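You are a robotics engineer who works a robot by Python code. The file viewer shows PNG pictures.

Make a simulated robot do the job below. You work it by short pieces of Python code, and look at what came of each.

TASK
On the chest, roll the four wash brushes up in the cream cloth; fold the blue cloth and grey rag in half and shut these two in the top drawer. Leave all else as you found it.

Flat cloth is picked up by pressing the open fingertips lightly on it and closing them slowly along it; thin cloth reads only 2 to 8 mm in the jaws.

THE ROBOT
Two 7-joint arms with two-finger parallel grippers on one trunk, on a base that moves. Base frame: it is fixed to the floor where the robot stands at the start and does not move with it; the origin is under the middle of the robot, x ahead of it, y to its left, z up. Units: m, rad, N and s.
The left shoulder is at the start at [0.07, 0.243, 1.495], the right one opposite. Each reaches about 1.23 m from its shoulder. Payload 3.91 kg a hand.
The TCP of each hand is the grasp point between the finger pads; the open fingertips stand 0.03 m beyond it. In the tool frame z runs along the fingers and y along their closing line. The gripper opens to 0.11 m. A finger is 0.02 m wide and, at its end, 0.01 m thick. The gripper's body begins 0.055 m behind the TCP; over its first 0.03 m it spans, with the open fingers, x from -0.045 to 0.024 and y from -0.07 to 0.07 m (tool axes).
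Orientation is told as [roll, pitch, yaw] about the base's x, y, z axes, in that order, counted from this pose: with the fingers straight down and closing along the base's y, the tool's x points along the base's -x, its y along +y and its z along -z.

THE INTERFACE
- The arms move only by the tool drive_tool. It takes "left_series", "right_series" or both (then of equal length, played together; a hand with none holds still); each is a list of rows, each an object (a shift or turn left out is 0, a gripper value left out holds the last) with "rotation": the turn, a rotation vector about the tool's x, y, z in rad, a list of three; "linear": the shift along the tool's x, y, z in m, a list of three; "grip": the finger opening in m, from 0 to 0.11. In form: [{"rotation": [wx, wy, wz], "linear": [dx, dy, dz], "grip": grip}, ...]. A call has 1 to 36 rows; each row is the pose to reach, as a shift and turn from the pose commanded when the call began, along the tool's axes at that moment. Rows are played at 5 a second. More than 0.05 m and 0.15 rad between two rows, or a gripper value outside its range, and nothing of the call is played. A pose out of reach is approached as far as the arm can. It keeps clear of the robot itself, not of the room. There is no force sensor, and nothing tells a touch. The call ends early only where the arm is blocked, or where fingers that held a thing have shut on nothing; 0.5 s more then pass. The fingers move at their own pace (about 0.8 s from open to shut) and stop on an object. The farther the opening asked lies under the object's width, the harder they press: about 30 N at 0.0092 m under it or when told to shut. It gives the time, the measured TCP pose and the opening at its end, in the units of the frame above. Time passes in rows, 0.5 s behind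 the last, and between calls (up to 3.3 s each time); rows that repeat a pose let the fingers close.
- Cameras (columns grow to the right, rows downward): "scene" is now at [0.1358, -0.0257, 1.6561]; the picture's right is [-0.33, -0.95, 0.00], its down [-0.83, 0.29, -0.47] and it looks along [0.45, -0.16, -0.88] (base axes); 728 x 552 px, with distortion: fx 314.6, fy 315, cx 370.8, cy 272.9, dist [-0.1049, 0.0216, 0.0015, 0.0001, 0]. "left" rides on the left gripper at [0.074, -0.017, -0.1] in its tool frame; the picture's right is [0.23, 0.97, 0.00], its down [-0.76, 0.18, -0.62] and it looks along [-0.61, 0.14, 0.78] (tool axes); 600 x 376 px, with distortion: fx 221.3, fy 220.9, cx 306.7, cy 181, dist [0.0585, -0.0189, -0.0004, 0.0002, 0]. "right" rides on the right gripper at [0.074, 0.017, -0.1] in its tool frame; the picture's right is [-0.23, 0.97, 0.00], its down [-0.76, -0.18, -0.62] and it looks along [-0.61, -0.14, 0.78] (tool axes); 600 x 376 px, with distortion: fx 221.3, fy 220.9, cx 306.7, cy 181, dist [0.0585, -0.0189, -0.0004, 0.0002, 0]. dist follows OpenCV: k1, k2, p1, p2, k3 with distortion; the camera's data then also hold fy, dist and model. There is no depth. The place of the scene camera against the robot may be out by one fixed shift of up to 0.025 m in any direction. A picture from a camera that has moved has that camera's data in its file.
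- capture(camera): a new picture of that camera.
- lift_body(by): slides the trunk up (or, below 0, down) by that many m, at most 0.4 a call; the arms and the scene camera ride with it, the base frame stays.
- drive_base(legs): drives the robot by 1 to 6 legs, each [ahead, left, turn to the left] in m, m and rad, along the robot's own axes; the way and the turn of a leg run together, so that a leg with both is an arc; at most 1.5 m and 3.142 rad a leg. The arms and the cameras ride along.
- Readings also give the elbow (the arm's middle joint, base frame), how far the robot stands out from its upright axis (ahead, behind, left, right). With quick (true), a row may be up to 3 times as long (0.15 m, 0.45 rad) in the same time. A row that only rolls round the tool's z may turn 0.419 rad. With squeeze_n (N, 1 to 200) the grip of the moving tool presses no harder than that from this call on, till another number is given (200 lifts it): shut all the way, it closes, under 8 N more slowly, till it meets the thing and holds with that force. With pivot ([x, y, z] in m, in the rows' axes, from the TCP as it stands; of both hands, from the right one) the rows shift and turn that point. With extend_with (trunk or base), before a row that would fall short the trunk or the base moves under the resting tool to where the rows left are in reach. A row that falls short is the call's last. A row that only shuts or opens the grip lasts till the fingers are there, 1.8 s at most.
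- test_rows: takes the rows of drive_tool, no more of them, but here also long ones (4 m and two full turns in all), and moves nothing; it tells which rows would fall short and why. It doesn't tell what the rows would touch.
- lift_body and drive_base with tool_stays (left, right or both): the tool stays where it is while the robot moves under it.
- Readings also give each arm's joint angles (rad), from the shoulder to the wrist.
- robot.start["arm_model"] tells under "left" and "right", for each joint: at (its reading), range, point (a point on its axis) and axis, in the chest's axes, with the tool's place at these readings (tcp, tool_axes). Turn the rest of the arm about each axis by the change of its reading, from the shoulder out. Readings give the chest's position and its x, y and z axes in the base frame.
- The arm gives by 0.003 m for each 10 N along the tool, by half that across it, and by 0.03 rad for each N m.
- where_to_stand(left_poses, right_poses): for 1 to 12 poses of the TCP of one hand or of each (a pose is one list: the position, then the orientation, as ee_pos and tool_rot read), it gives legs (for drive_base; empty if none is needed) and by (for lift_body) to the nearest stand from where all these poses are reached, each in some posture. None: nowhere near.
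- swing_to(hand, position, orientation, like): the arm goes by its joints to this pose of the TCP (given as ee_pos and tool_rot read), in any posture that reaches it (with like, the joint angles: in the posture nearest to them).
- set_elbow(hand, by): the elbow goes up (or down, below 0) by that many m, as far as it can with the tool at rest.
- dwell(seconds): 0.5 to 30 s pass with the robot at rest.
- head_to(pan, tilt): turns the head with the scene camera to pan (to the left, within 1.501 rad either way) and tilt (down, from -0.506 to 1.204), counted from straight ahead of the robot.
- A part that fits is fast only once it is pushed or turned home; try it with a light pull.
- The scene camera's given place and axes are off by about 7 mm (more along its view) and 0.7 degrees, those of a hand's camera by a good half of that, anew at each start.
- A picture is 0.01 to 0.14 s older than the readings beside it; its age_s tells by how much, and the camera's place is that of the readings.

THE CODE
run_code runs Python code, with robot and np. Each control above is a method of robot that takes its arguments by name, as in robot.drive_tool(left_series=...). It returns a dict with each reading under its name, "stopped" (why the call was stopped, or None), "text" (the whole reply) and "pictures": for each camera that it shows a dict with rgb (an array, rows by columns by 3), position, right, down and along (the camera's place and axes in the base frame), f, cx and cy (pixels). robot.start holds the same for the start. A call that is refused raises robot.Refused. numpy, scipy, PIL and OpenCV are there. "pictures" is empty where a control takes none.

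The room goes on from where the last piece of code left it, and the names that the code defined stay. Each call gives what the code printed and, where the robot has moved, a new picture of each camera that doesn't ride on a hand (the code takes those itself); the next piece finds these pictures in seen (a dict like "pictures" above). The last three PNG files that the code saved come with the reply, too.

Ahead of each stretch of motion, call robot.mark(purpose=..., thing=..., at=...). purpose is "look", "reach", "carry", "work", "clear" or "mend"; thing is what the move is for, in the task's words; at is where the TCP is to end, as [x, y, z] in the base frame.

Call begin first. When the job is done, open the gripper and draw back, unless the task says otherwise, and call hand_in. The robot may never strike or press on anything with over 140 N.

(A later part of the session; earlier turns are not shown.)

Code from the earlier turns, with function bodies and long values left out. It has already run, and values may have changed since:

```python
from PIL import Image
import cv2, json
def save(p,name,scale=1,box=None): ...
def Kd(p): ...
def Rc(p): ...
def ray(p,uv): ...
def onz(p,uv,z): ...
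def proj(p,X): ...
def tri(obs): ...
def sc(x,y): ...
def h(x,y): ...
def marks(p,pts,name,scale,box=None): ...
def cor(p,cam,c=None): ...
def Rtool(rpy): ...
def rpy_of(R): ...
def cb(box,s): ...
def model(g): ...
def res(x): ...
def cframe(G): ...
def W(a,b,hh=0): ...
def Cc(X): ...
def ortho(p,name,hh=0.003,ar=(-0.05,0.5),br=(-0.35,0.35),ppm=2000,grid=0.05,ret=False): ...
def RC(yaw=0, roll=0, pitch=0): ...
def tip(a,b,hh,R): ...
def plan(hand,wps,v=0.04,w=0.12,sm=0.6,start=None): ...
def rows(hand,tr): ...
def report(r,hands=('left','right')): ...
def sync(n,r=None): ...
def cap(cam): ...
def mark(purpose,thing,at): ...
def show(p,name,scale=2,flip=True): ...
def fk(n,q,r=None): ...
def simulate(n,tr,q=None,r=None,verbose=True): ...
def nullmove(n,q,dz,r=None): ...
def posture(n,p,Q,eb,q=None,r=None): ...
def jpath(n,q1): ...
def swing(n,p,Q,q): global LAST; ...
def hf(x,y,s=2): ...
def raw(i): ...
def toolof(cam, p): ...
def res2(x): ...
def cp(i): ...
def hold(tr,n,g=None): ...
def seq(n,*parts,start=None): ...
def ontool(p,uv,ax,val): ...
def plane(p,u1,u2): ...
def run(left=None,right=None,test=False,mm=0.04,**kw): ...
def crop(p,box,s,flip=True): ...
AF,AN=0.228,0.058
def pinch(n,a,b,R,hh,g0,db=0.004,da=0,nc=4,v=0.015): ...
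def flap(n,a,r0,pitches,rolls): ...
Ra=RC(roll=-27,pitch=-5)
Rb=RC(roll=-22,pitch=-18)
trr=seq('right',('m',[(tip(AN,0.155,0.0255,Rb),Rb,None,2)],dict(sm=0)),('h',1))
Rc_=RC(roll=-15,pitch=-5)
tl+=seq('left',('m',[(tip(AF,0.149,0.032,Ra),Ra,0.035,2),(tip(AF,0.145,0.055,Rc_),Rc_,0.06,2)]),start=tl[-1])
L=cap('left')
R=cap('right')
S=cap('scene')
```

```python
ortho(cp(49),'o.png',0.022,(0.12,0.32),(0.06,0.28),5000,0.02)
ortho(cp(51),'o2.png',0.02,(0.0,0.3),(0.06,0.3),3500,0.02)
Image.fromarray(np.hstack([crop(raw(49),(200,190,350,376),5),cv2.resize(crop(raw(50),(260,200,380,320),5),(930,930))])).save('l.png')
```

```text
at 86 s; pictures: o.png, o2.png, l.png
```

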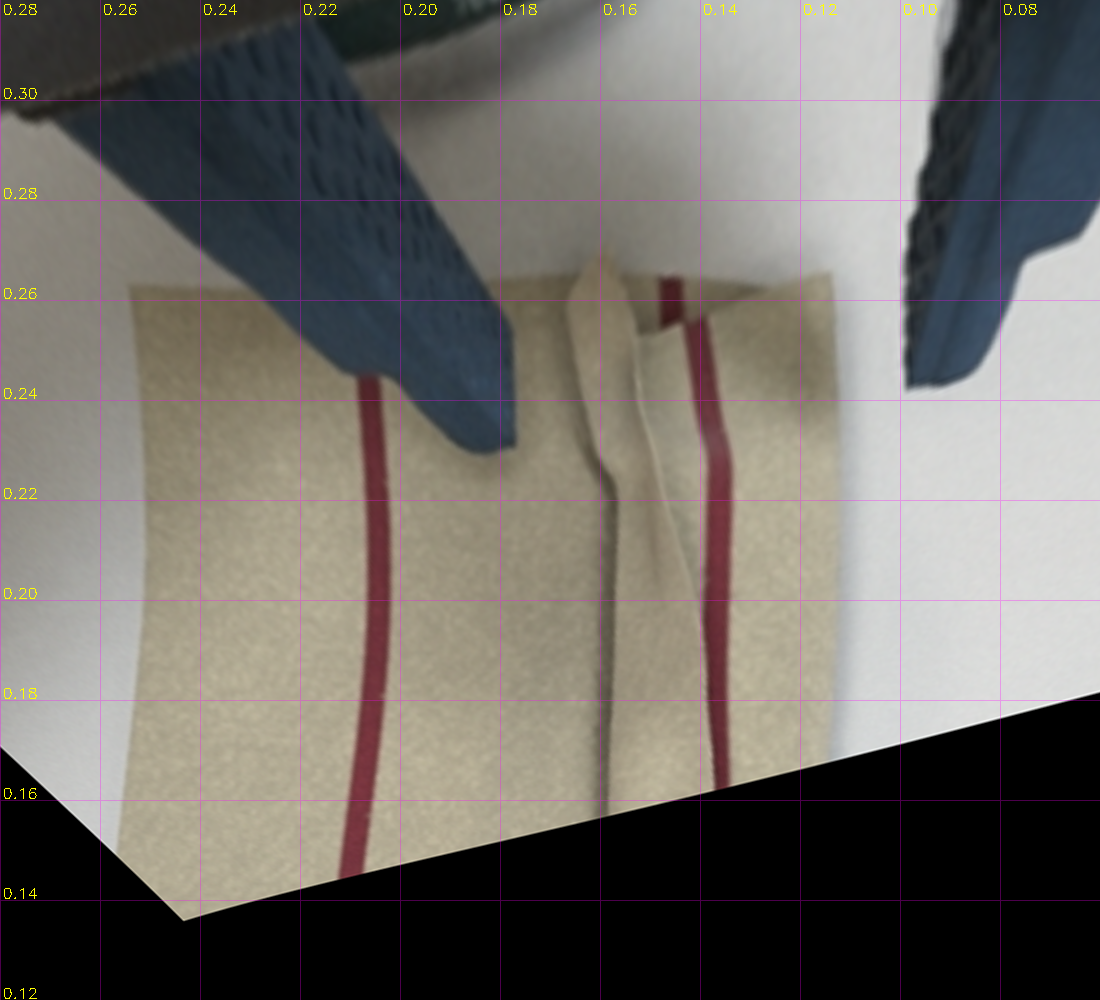

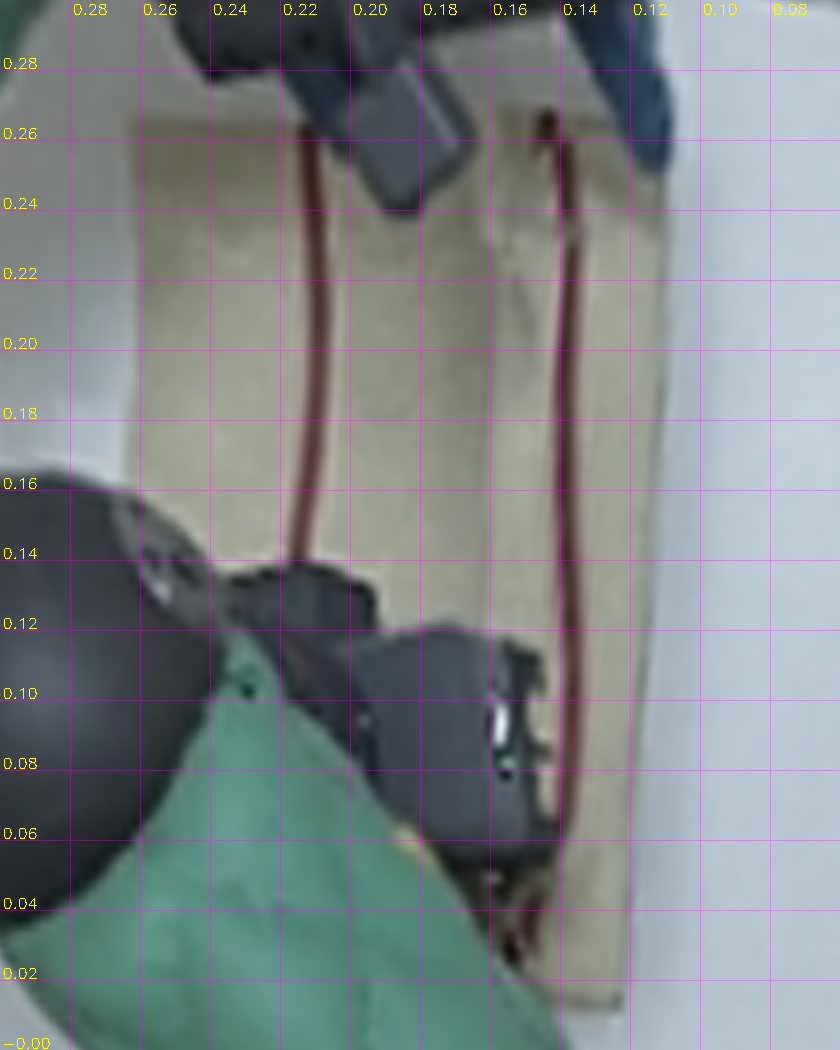

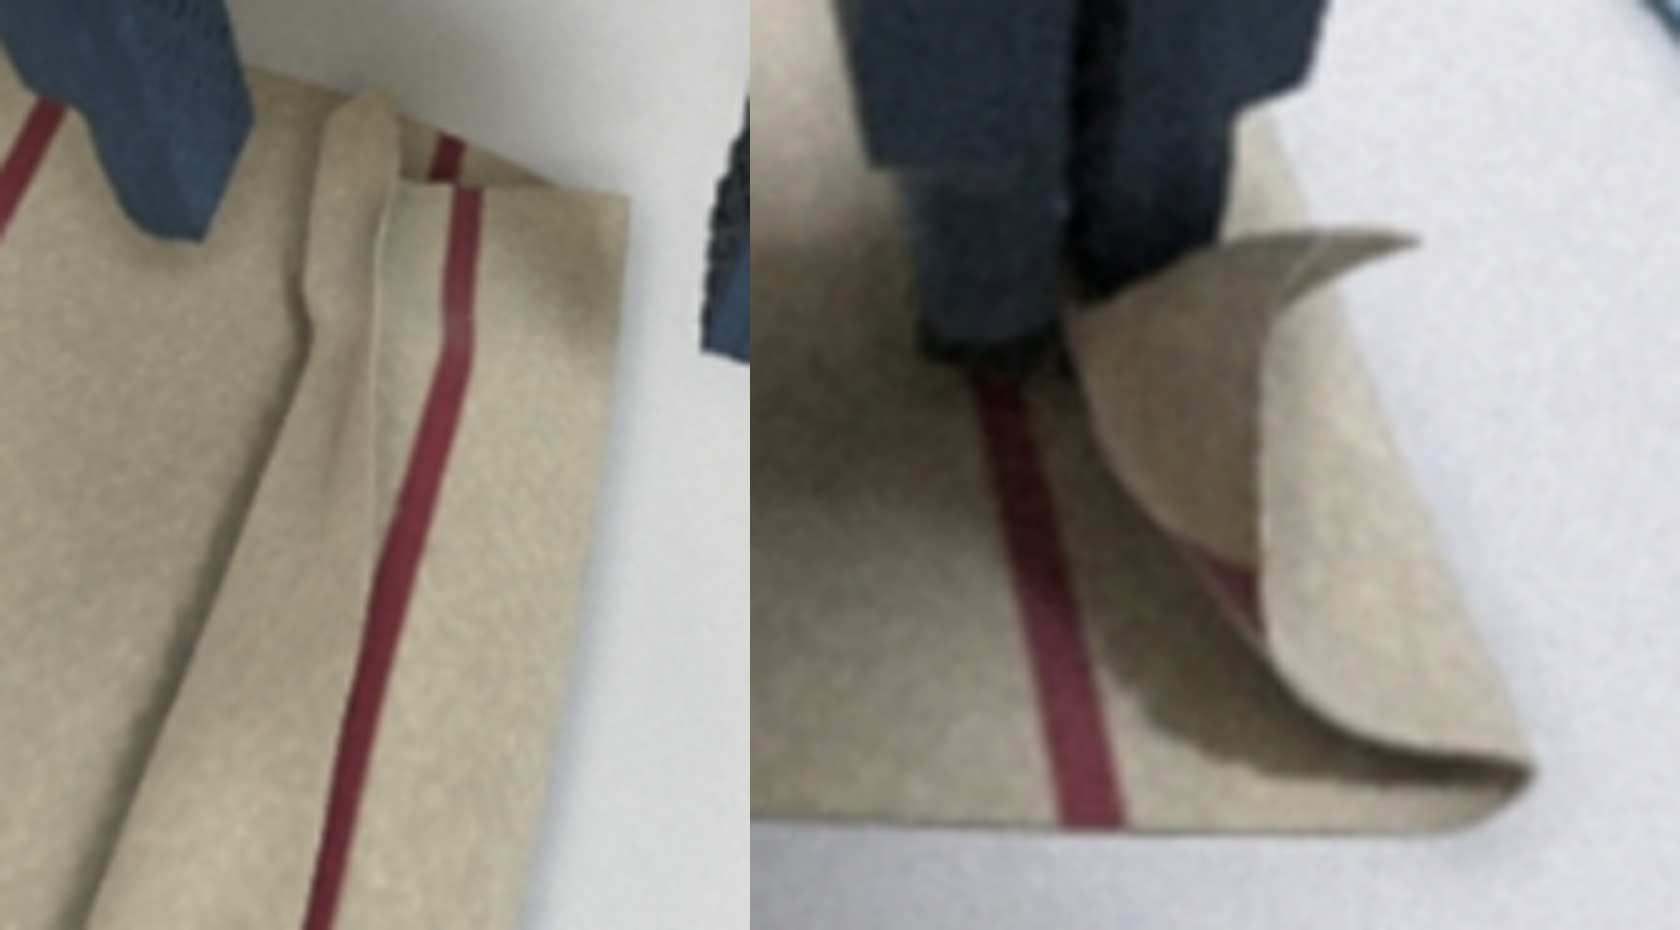

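```python
mark('clear','edge of the cream cloth',tip(0.04,0.14,0.05,RC(roll=-8,pitch=-18)))
Rb2=RC(roll=-8,pitch=-18)
trr=seq('right',('m',[(tip(AN,0.157,0.031,Rb),Rb,0.03,2),(tip(AN-0.01,0.15,0.05,Rb2),Rb2,0.055,2)]))
r=run(right=trr)
L=cap('left');R=cap('right');S=cap('scene');show(L,'l.png');show(R,'r.png');Image.fromarray(crop(S,(260,200,400,330),8,False)).save('s.png')
```

```text
right t 87.2 tip [0.0488 0.1498 0.0498] err mm [ 0.7 -0.4 -0.3] rot [-0.002 -0.003  0.002] w 0.0553 q [-0.188, -0.066, -0.55, 2.093, -0.473, -1.768, 0.538] elb [-0.4  -0.12  0.1 ]
left pic 52
right pic 53
scene pic 54
at 87 s; pictures: scene, l.png, r.png, s.png
```

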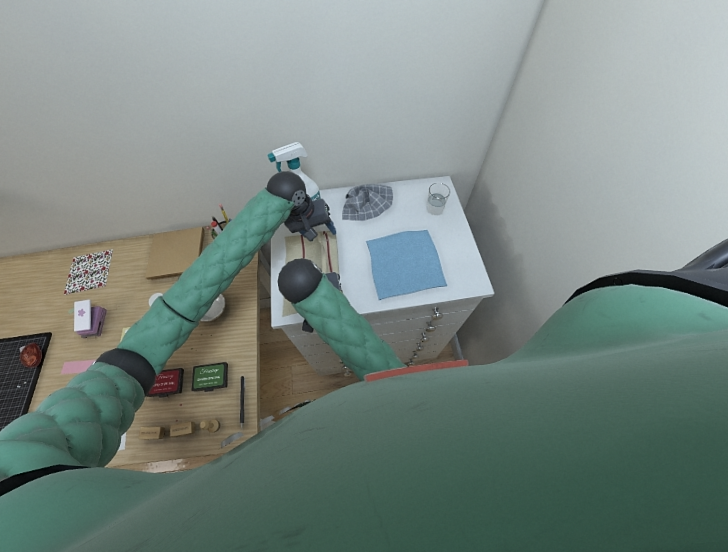

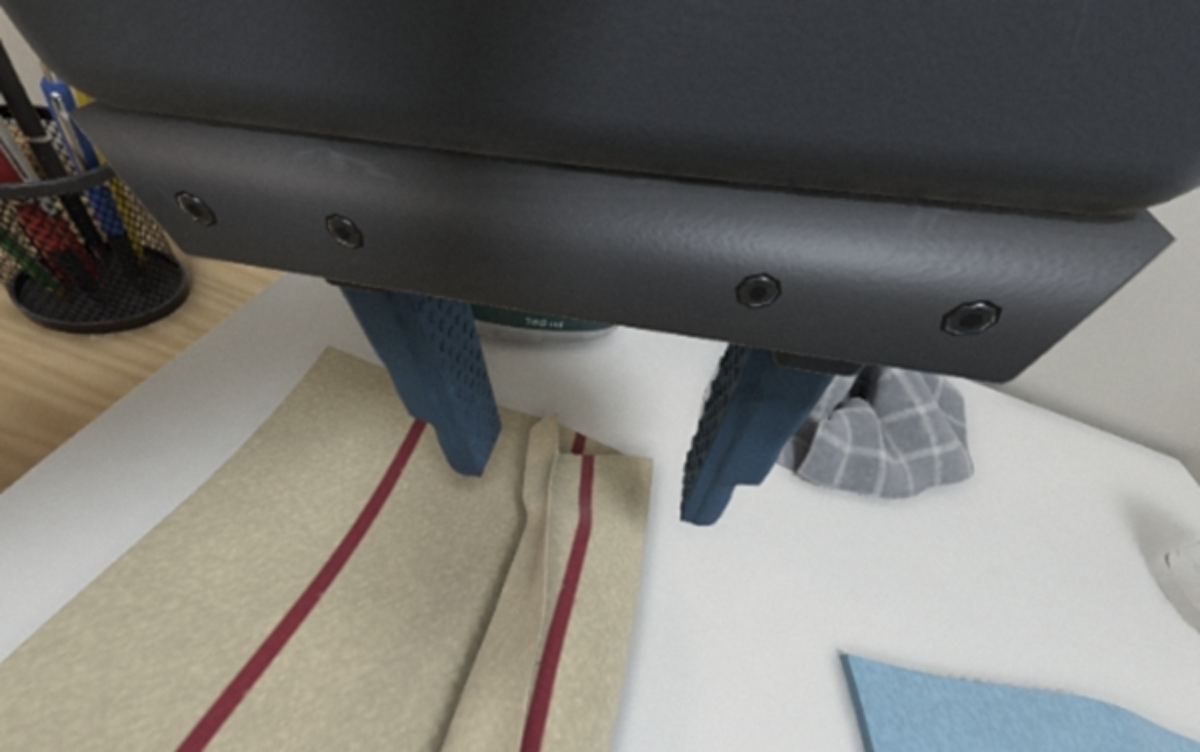

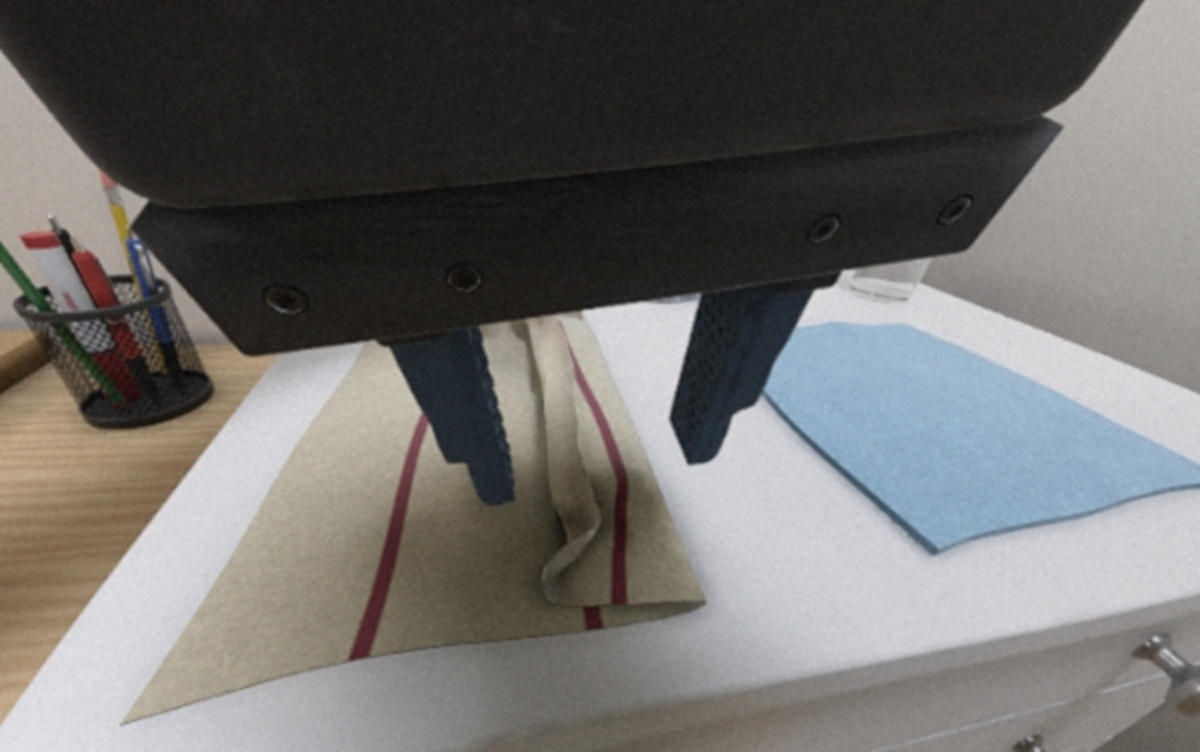

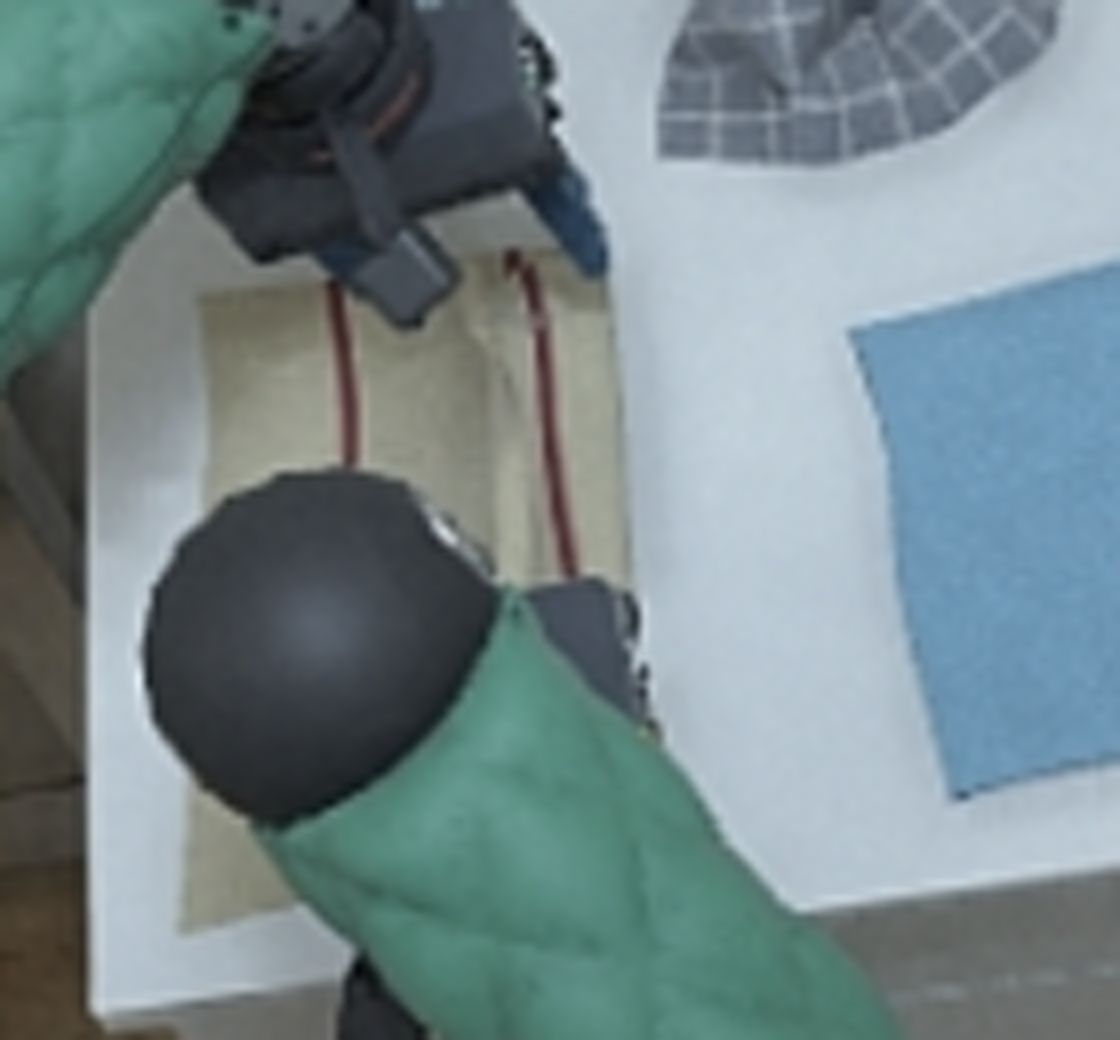

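```python
ortho(cp(53),'o.png',0.004,(-0.02,0.2),(0.06,0.3),4000,0.02)
Image.fromarray(crop(raw(53),(240,150,370,330),6)).save('r.png')
for a,pi in((0.075,-20),(0.075,-30),(0.075,-38)):
    Ws=[(tip(a,0.14,0.012,RC(roll=20,pitch=pi)),RC(roll=20,pitch=pi),0.05)]+[(tip(a,0.14,0.022,RC(roll=ro,pitch=pi)),RC(roll=ro,pitch=pi),0.04) for ro in(0,-30,-58)]
    print(pi,end=' ');o=simulate('right',seq('right',('m',Ws)));print('  wrist',o[-1][3].round(3))
for a,pi in((0.205,-3),(0.205,-10),(0.143,-8)):
    Ws=[(tip(a,0.14,0.012,RC(roll=22,pitch=pi)),RC(roll=22,pitch=pi),0.05)]+[(tip(a,0.14,0.022,RC(roll=ro,pitch=pi)),RC(roll=ro,pitch=pi),0.04) for ro in(0,-30,-58)]
    print(pi,end=' ');o=simulate('left',seq('left',('m',Ws)));print('  wrist',o[-1][3].round(3),'min h',min(x[1][2] for x in o))
```

```text
-20 right sim end q [-0.04 -0.14 -0.67  1.64 -1.18 -2.01  0.32] elbow [-0.33  -0.06   0.107] min b -0.148 min h 0.1 max err 0.0022 margin [0.88 0.26 1.85 0.41 1.68 0.   2.45]
  wrist [-0.     0.315  0.132]
-30 right sim end q [-0.04 -0.05 -0.77  1.68 -1.17 -1.93  0.36] elbow [-0.326 -0.105  0.1  ] min b -0.176 min h 0.1 max err 0.0001 margin [0.85 0.35 1.79 0.4  1.69 0.07 2.37]
  wrist [-0.035  0.302  0.123]
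-38 right sim end q [-0.11 -0.05 -0.75  1.72 -1.27 -1.76  0.35] elbow [-0.364 -0.11   0.101] min b -0.195 min h 0.101 max err 0.0001 margin [0.81 0.35 1.82 0.4  1.6  0.25 2.27]
  wrist [-0.06   0.287  0.114]
-3 left sim end q [ 0.32  0.4  -0.72  1.59  1.45 -1.13  0.28] elbow [-0.259  0.539  0.167] min b 0.48 min h 0.167 max err 0.0002 margin [1.47 0.65 1.32 0.79 1.41 0.15 2.04]
  wrist [0.193 0.326 0.138] min h 0.16662238100706295
-10 left sim end q [ 0.32  0.46 -0.78  1.64  1.43 -0.95  0.33] elbow [-0.272  0.563  0.175] min b 0.491 min h 0.175 max err 0.0002 margin [1.47 0.68 1.3  0.74 1.44 0.21 2.03]
  wrist [0.167 0.324 0.137] min h 0.17467190398906973
-8 left sim end q [ 0.26  0.53 -0.81  1.75  1.43 -0.92  0.36] elbow [-0.309  0.592  0.182] min b 0.506 min h 0.182 max err 0.0002 margin [1.41 0.72 1.28 0.63 1.44 0.14 1.98]
  wrist [0.112 0.325 0.137] min h 0.1817082261620263
at 87 s; pictures: o.png, r.png
```

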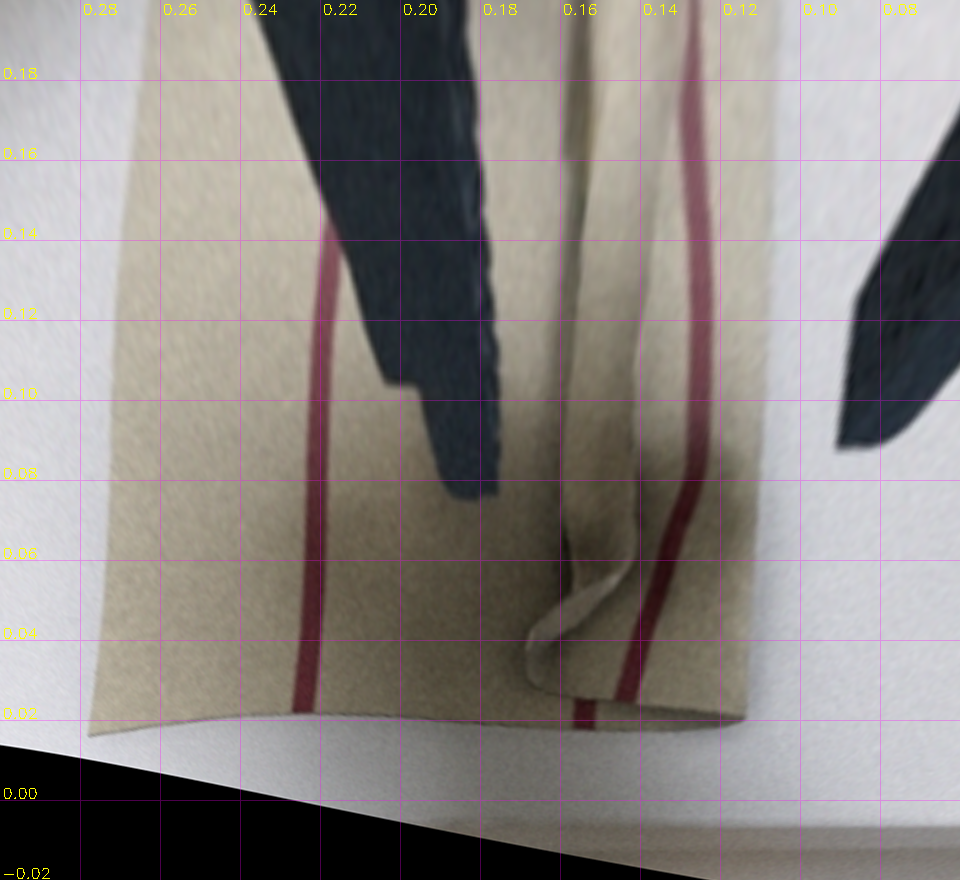

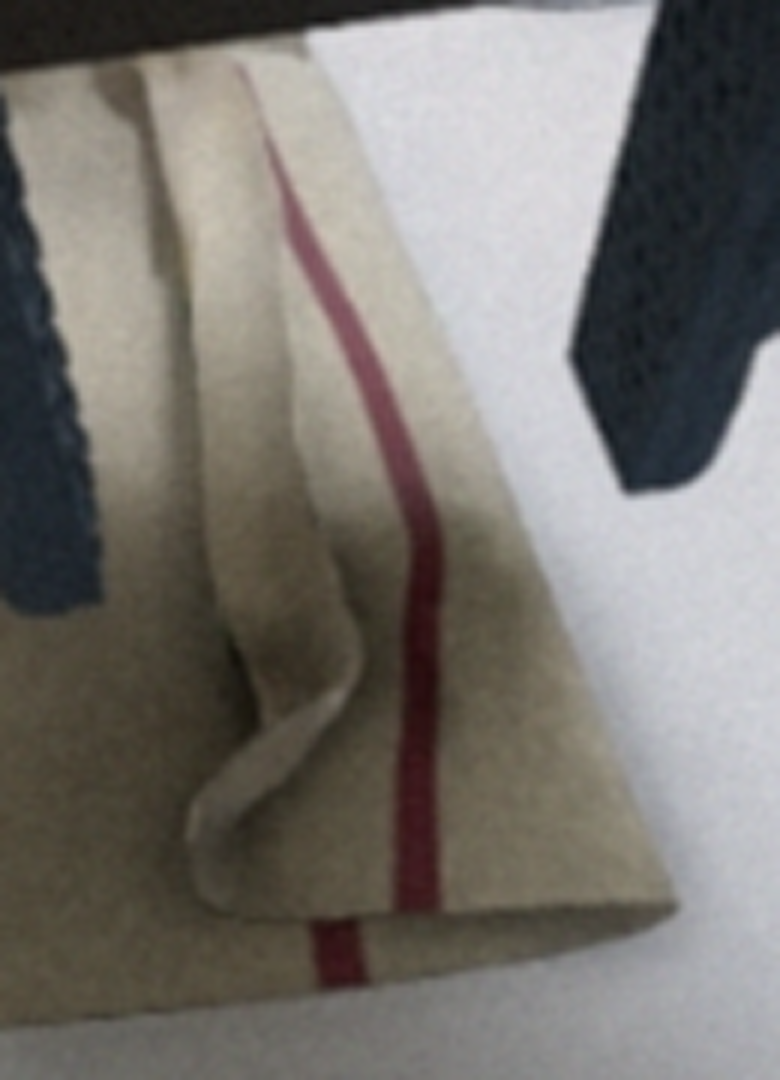

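```python
A1=0.163
Rw=RC(roll=20,pitch=-25)
trr=seq('right',('m',[(tip(0.045,0.08,0.07,RC(roll=8,pitch=-22)),RC(roll=8,pitch=-22),0.04),(tip(0.06,0.02,0.07,Rw),Rw,0.036)]))
Rg=RC()
tl=seq('left',('m',[(tip(0.215,0.135,0.055,RC(roll=-8)),RC(roll=-8),0.014,3),(tip(A1,0.121,0.045,Rg),Rg,0.012,3),(tip(A1,0.121,0.0245,Rg),Rg,0.012,2)]))
simulate('right',trr);simulate('left',tl)
mark('work','roll the cream cloth: smooth its edge over the brushes',tip(A1,0.145,0.007,Rg))
r=run(left=tl,right=trr)
L=cap('left');R=cap('right');show(L,'l.png');show(R,'r.png')
```

```text
right sim end q [-0.38  0.1  -0.19  2.31  0.15 -1.37  0.49] elbow [-0.478 -0.236  0.127] min b -0.236 min h 0.106 max err 0.0 margin [0.77 0.36 2.08 0.21 2.49 0.31 2.47]
left sim end q [ 0.57  0.33 -1.12  1.75  0.65 -1.7   0.95] elbow [-0.145  0.514  0.207] min b 0.514 min h 0.207 max err 0.0001 margin [1.72 0.73 1.44 0.74 2.08 0.28 2.05]
left t 90.1 tip [0.1634 0.1214 0.0246] err mm [0.3 0.3 0.1] rot [ 0.001 -0.004  0.002] w 0.0108 q [0.567, 0.339, -1.127, 1.772, 0.649, -1.705, 0.962] elb [-0.15  0.52  0.21]
right t 90.1 tip [0.0606 0.0202 0.0693] err mm [ 0.5  0.1 -0.7] rot [-0.001 -0.003 -0.   ] w 0.0364 q [-0.396, 0.094, -0.185, 2.316, 0.14, -1.365, 0.478] elb [-0.48 -0.23  0.13]
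left pic 55
right pic 56
at 90 s; pictures: scene, l.png, r.png
```

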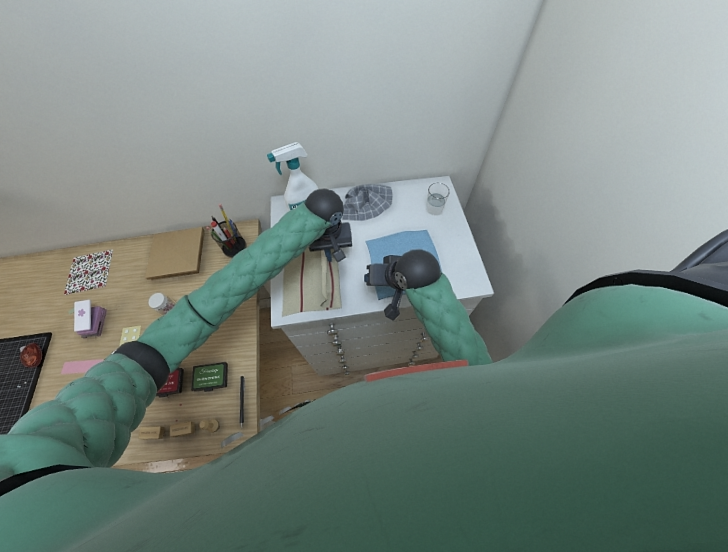

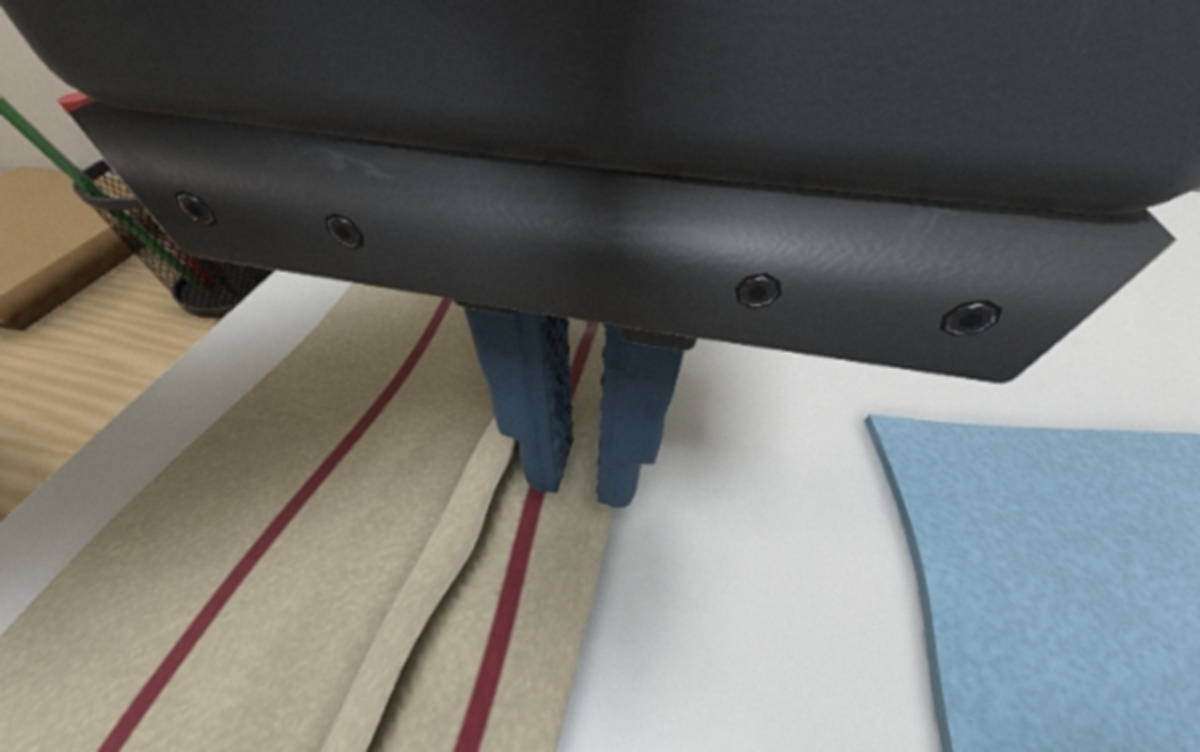

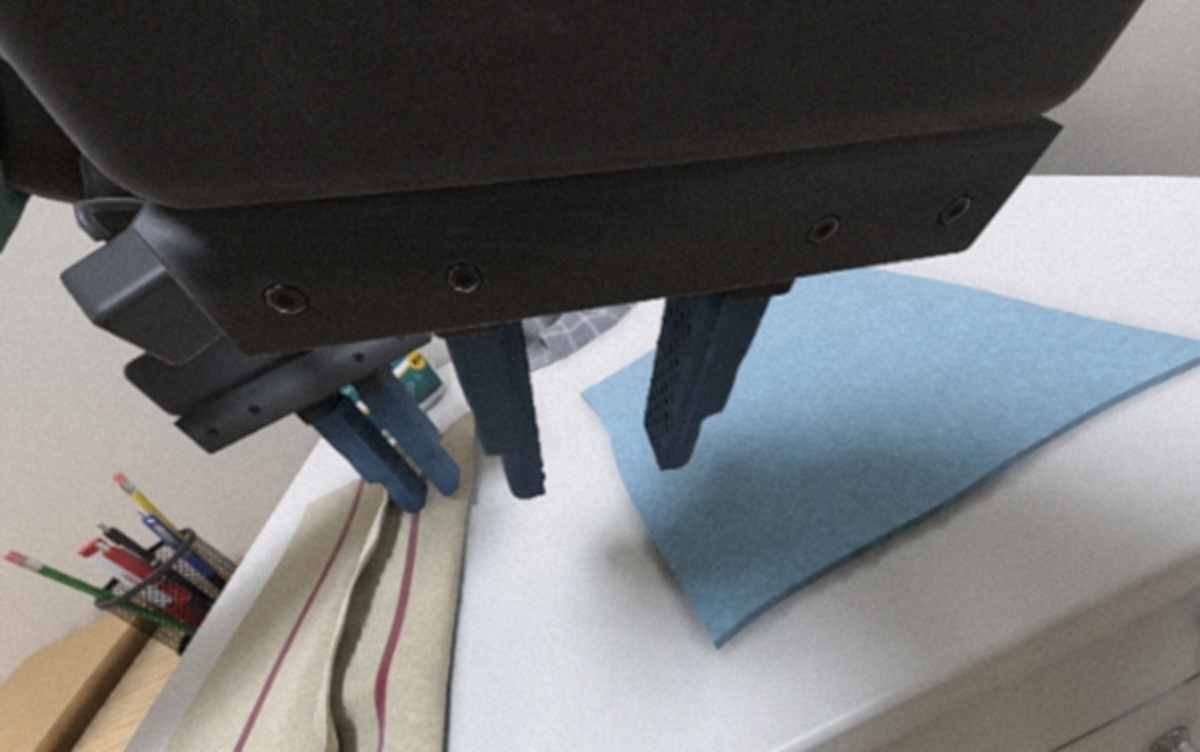

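```python
tl=seq('left',('m',[(tip(A1,0.135,0.025,Rg),Rg,0.06,3),(tip(A1,0.142,0.019,Rg),Rg,0.076,2),(tip(A1,0.142,0.0075,Rg),Rg,0.076,2)]))
r=run(left=tl)
L=cap('left');R=cap('right');show(L,'l.png');show(R,'r.png')
```

```text
left t 91.9 tip [0.1631 0.1427 0.0071] err mm [ 0.2  0.6 -0.4] rot [ 0.002 -0.     0.002] w 0.076 q [0.553, 0.367, -1.121, 1.759, 0.649, -1.674, 0.934] elb [-0.16  0.53  0.21]
left pic 57
right pic 58
at 92 s; pictures: scene, l.png, r.png
```

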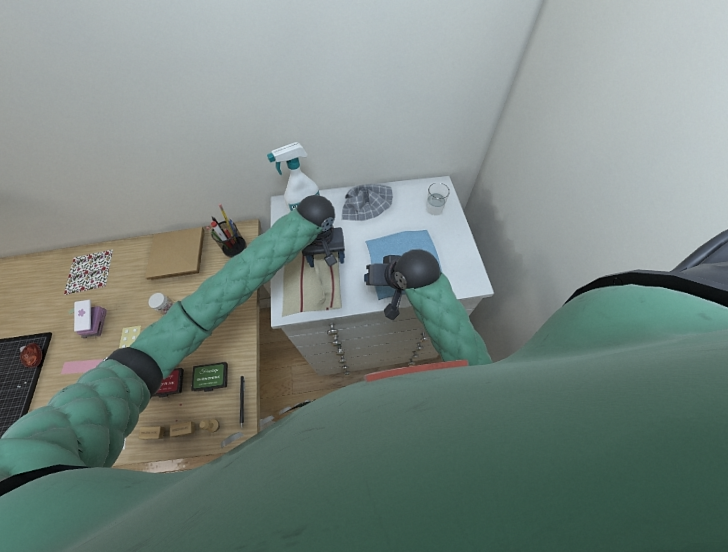

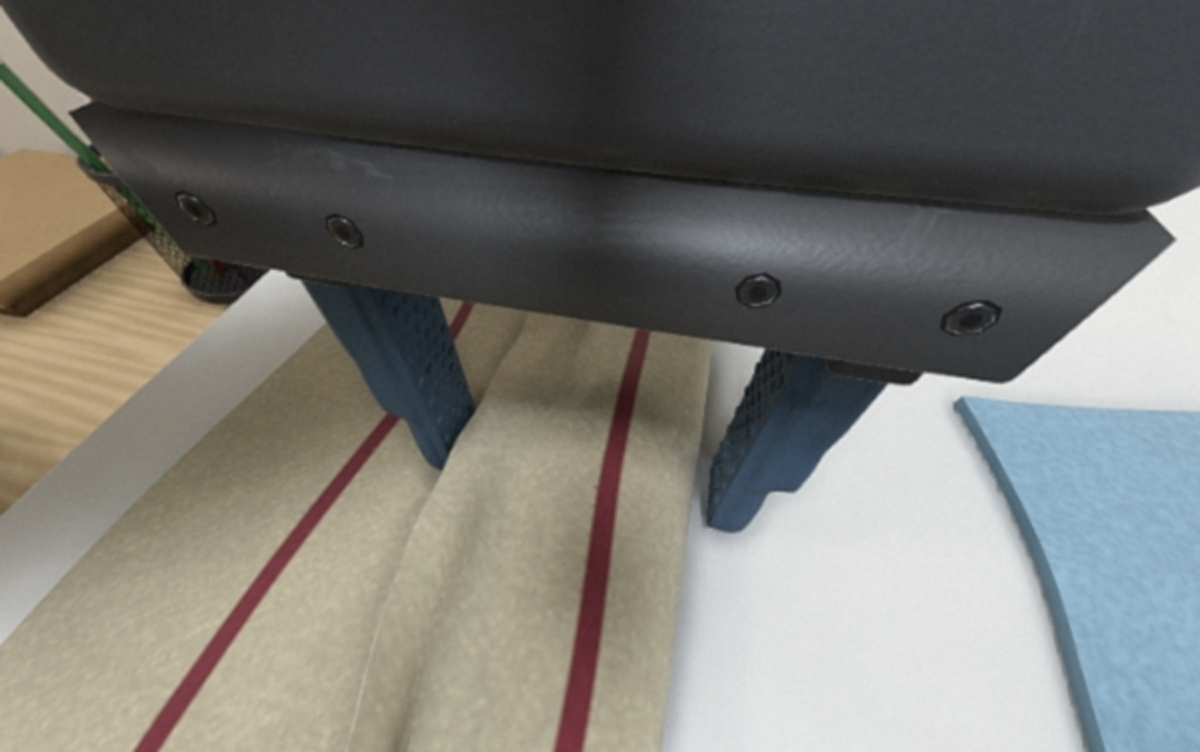

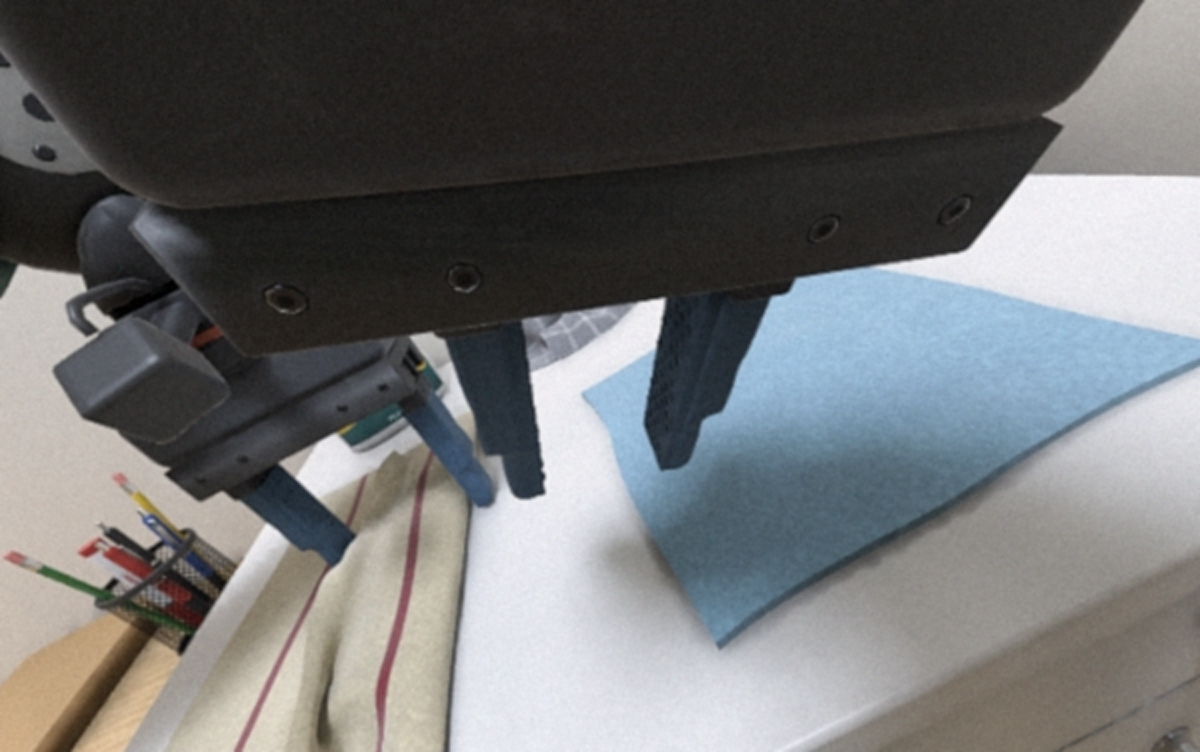

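```python
tl=[(tip(A1,0.142-0.002*(i+1),0.0075,Rg),Rg,g) for i,g in enumerate([0.066,0.056,0.046,0.03])]
tl=hold(tl,1,0.0)
r=run(left=tl,squeeze_n=12)
L=cap('left');R=cap('right');show(L,'l.png');show(R,'r.png')
```

```text
left t 94.5 tip [0.1632 0.1341 0.0074] err mm [ 0.3  0.1 -0.1] rot [-0.002  0.002  0.001] w 0.0369 q [0.553, 0.354, -1.122, 1.754, 0.648, -1.676, 0.937] elb [-0.16  0.52  0.21]
left pic 59
right pic 60
at 95 s; pictures: scene, l.png, r.png
```

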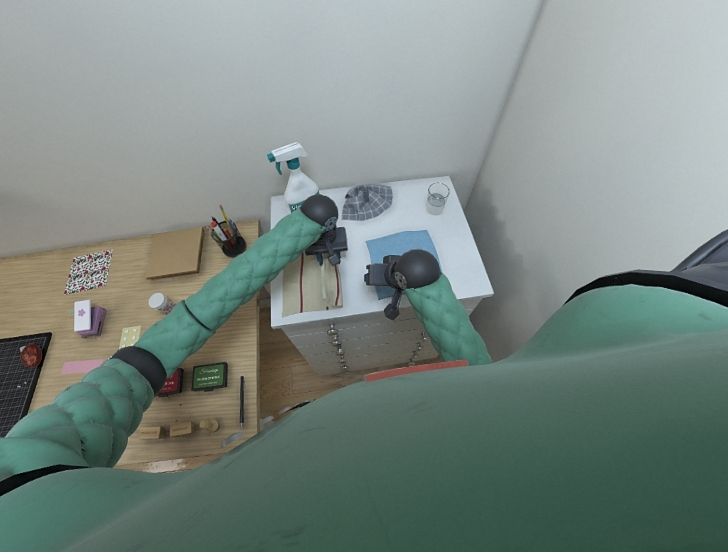

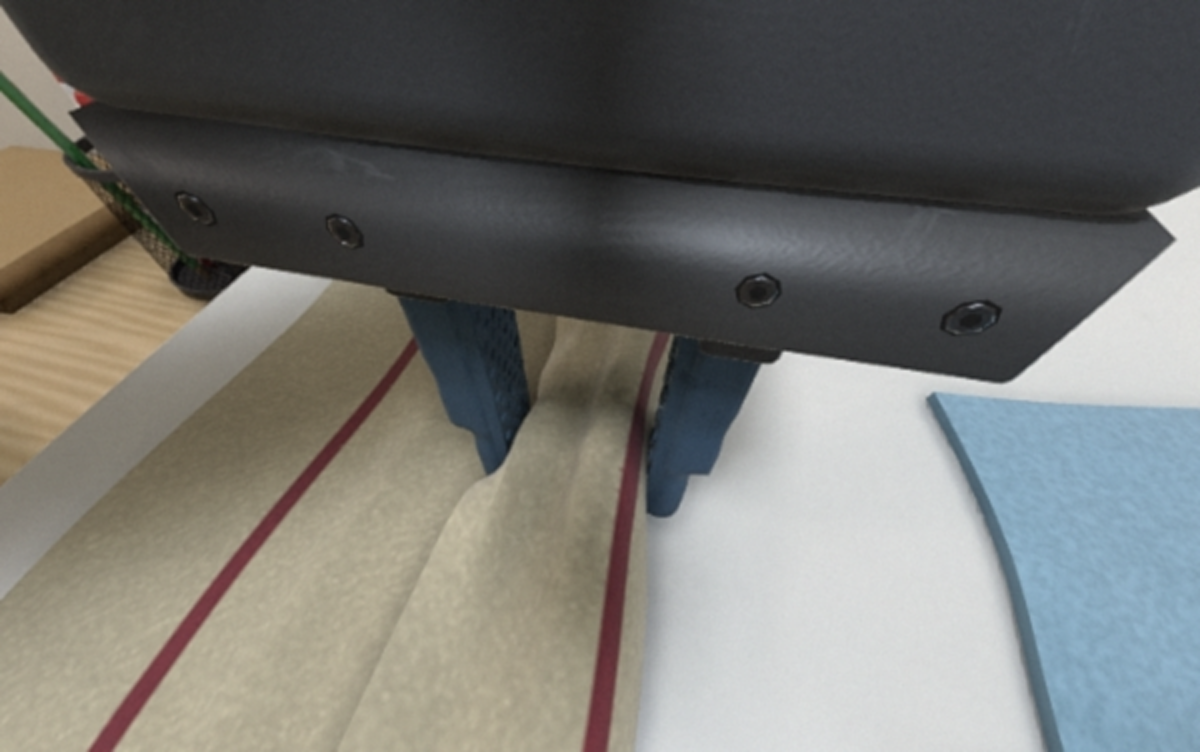

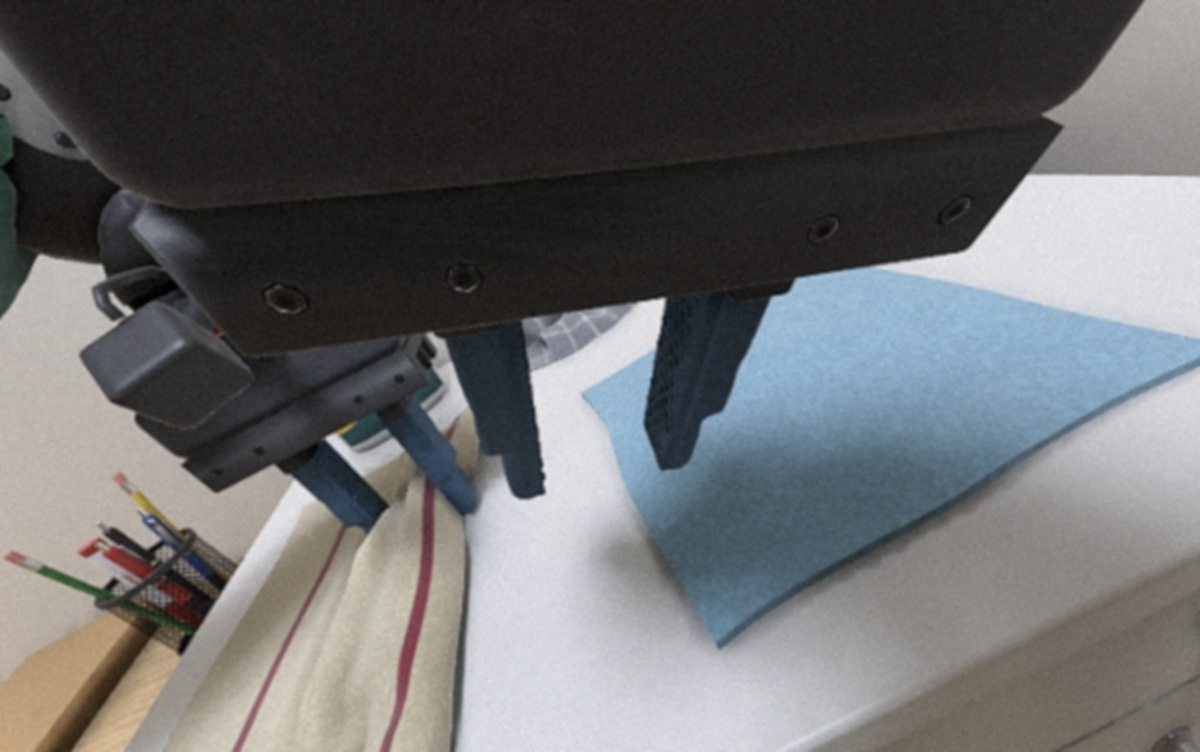

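```python
def byB(a,bB,hB,ro,w,pi=0,yaw=0):
    """TCP and R with the left-side finger's inner tip edge at (a,bB,hB)"""
    R=RC(roll=ro,pitch=pi,yaw=yaw);return W(a,bB,hB)-R[:,1]*w/2-R[:,2]*0.03,R
w1=0.037
tl=[]
for s in (0.04,0.14,0.26,0.38,0.5,0.62,0.74,0.86,0.96,1):
    ro=-65*s;p,Q=byB(A1,0.1526+0.004*s,0.0075+0.0085*np.sin(np.radians(-ro))/np.sin(np.radians(65)),ro,w1);tl.append((p,Q,0.0))
R2h=RC(roll=25,pitch=-28)
# packet centre line in the left tool: 7 mm behind the tips
pT,Q=tl[-1][:2];rear=pT+Q[:,2]*(0.03-0.007)-Q[:,1]*w1/2;print('rear face centre',Cc(rear))
rb,rh=Cc(rear)[1:]
A2=0.122
pre=W(A2,rb,rh)-R2h[:,2]*(0.03+0.022)
trr=seq('right',('h',4),('m',[(pre,R2h,0.04,5)]))
simulate('left',tl);simulate('right',trr)
mark('work','roll the cream cloth up',tl[-1][0])
r=run(left=tl,right=trr)
L=cap('left');R=cap('right');S=cap('scene');show(L,'l.png');show(R,'r.png');Image.fromarray(crop(S,(260,200,400,330),8,False)).save('s.png')
```

```text
rear face centre [0.163  0.1473 0.0525]
left sim end q [ 0.26  0.44 -0.68  1.62  1.6  -1.16  0.19] elbow [-0.293  0.551  0.165] min b 0.526 min h 0.165 max err 0.0 margin [1.41 0.76 1.46 0.74 1.26 0.37 2.09]
right sim end q [-0.26 -0.05 -0.3   2.16  0.03 -1.3   0.53] elbow [-0.43  -0.141  0.108] min b -0.232 min h 0.108 max err 0.0001 margin [0.77 0.35 2.27 0.21 2.72 0.63 2.47]
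left t 97.7 tip [0.1635 0.149  0.0322] err mm [ 0.4  0.1 -0.5] rot [ 0.    -0.007  0.002] w 0.0367 q [0.255, 0.445, -0.686, 1.644, 1.587, -1.145, 0.199] elb [-0.3   0.55  0.16]
right t 97.7 tip [0.1125 0.1392 0.0702] err mm [0.8 0.1 0.1] rot [-0.002 -0.002 -0.005] w 0.0392 q [-0.267, -0.049, -0.298, 2.173, 0.026, -1.295, 0.532] elb [-0.43 -0.14  0.11]
left pic 61
right pic 62
scene pic 63
at 98 s; pictures: scene, l.png, r.png, s.png
```

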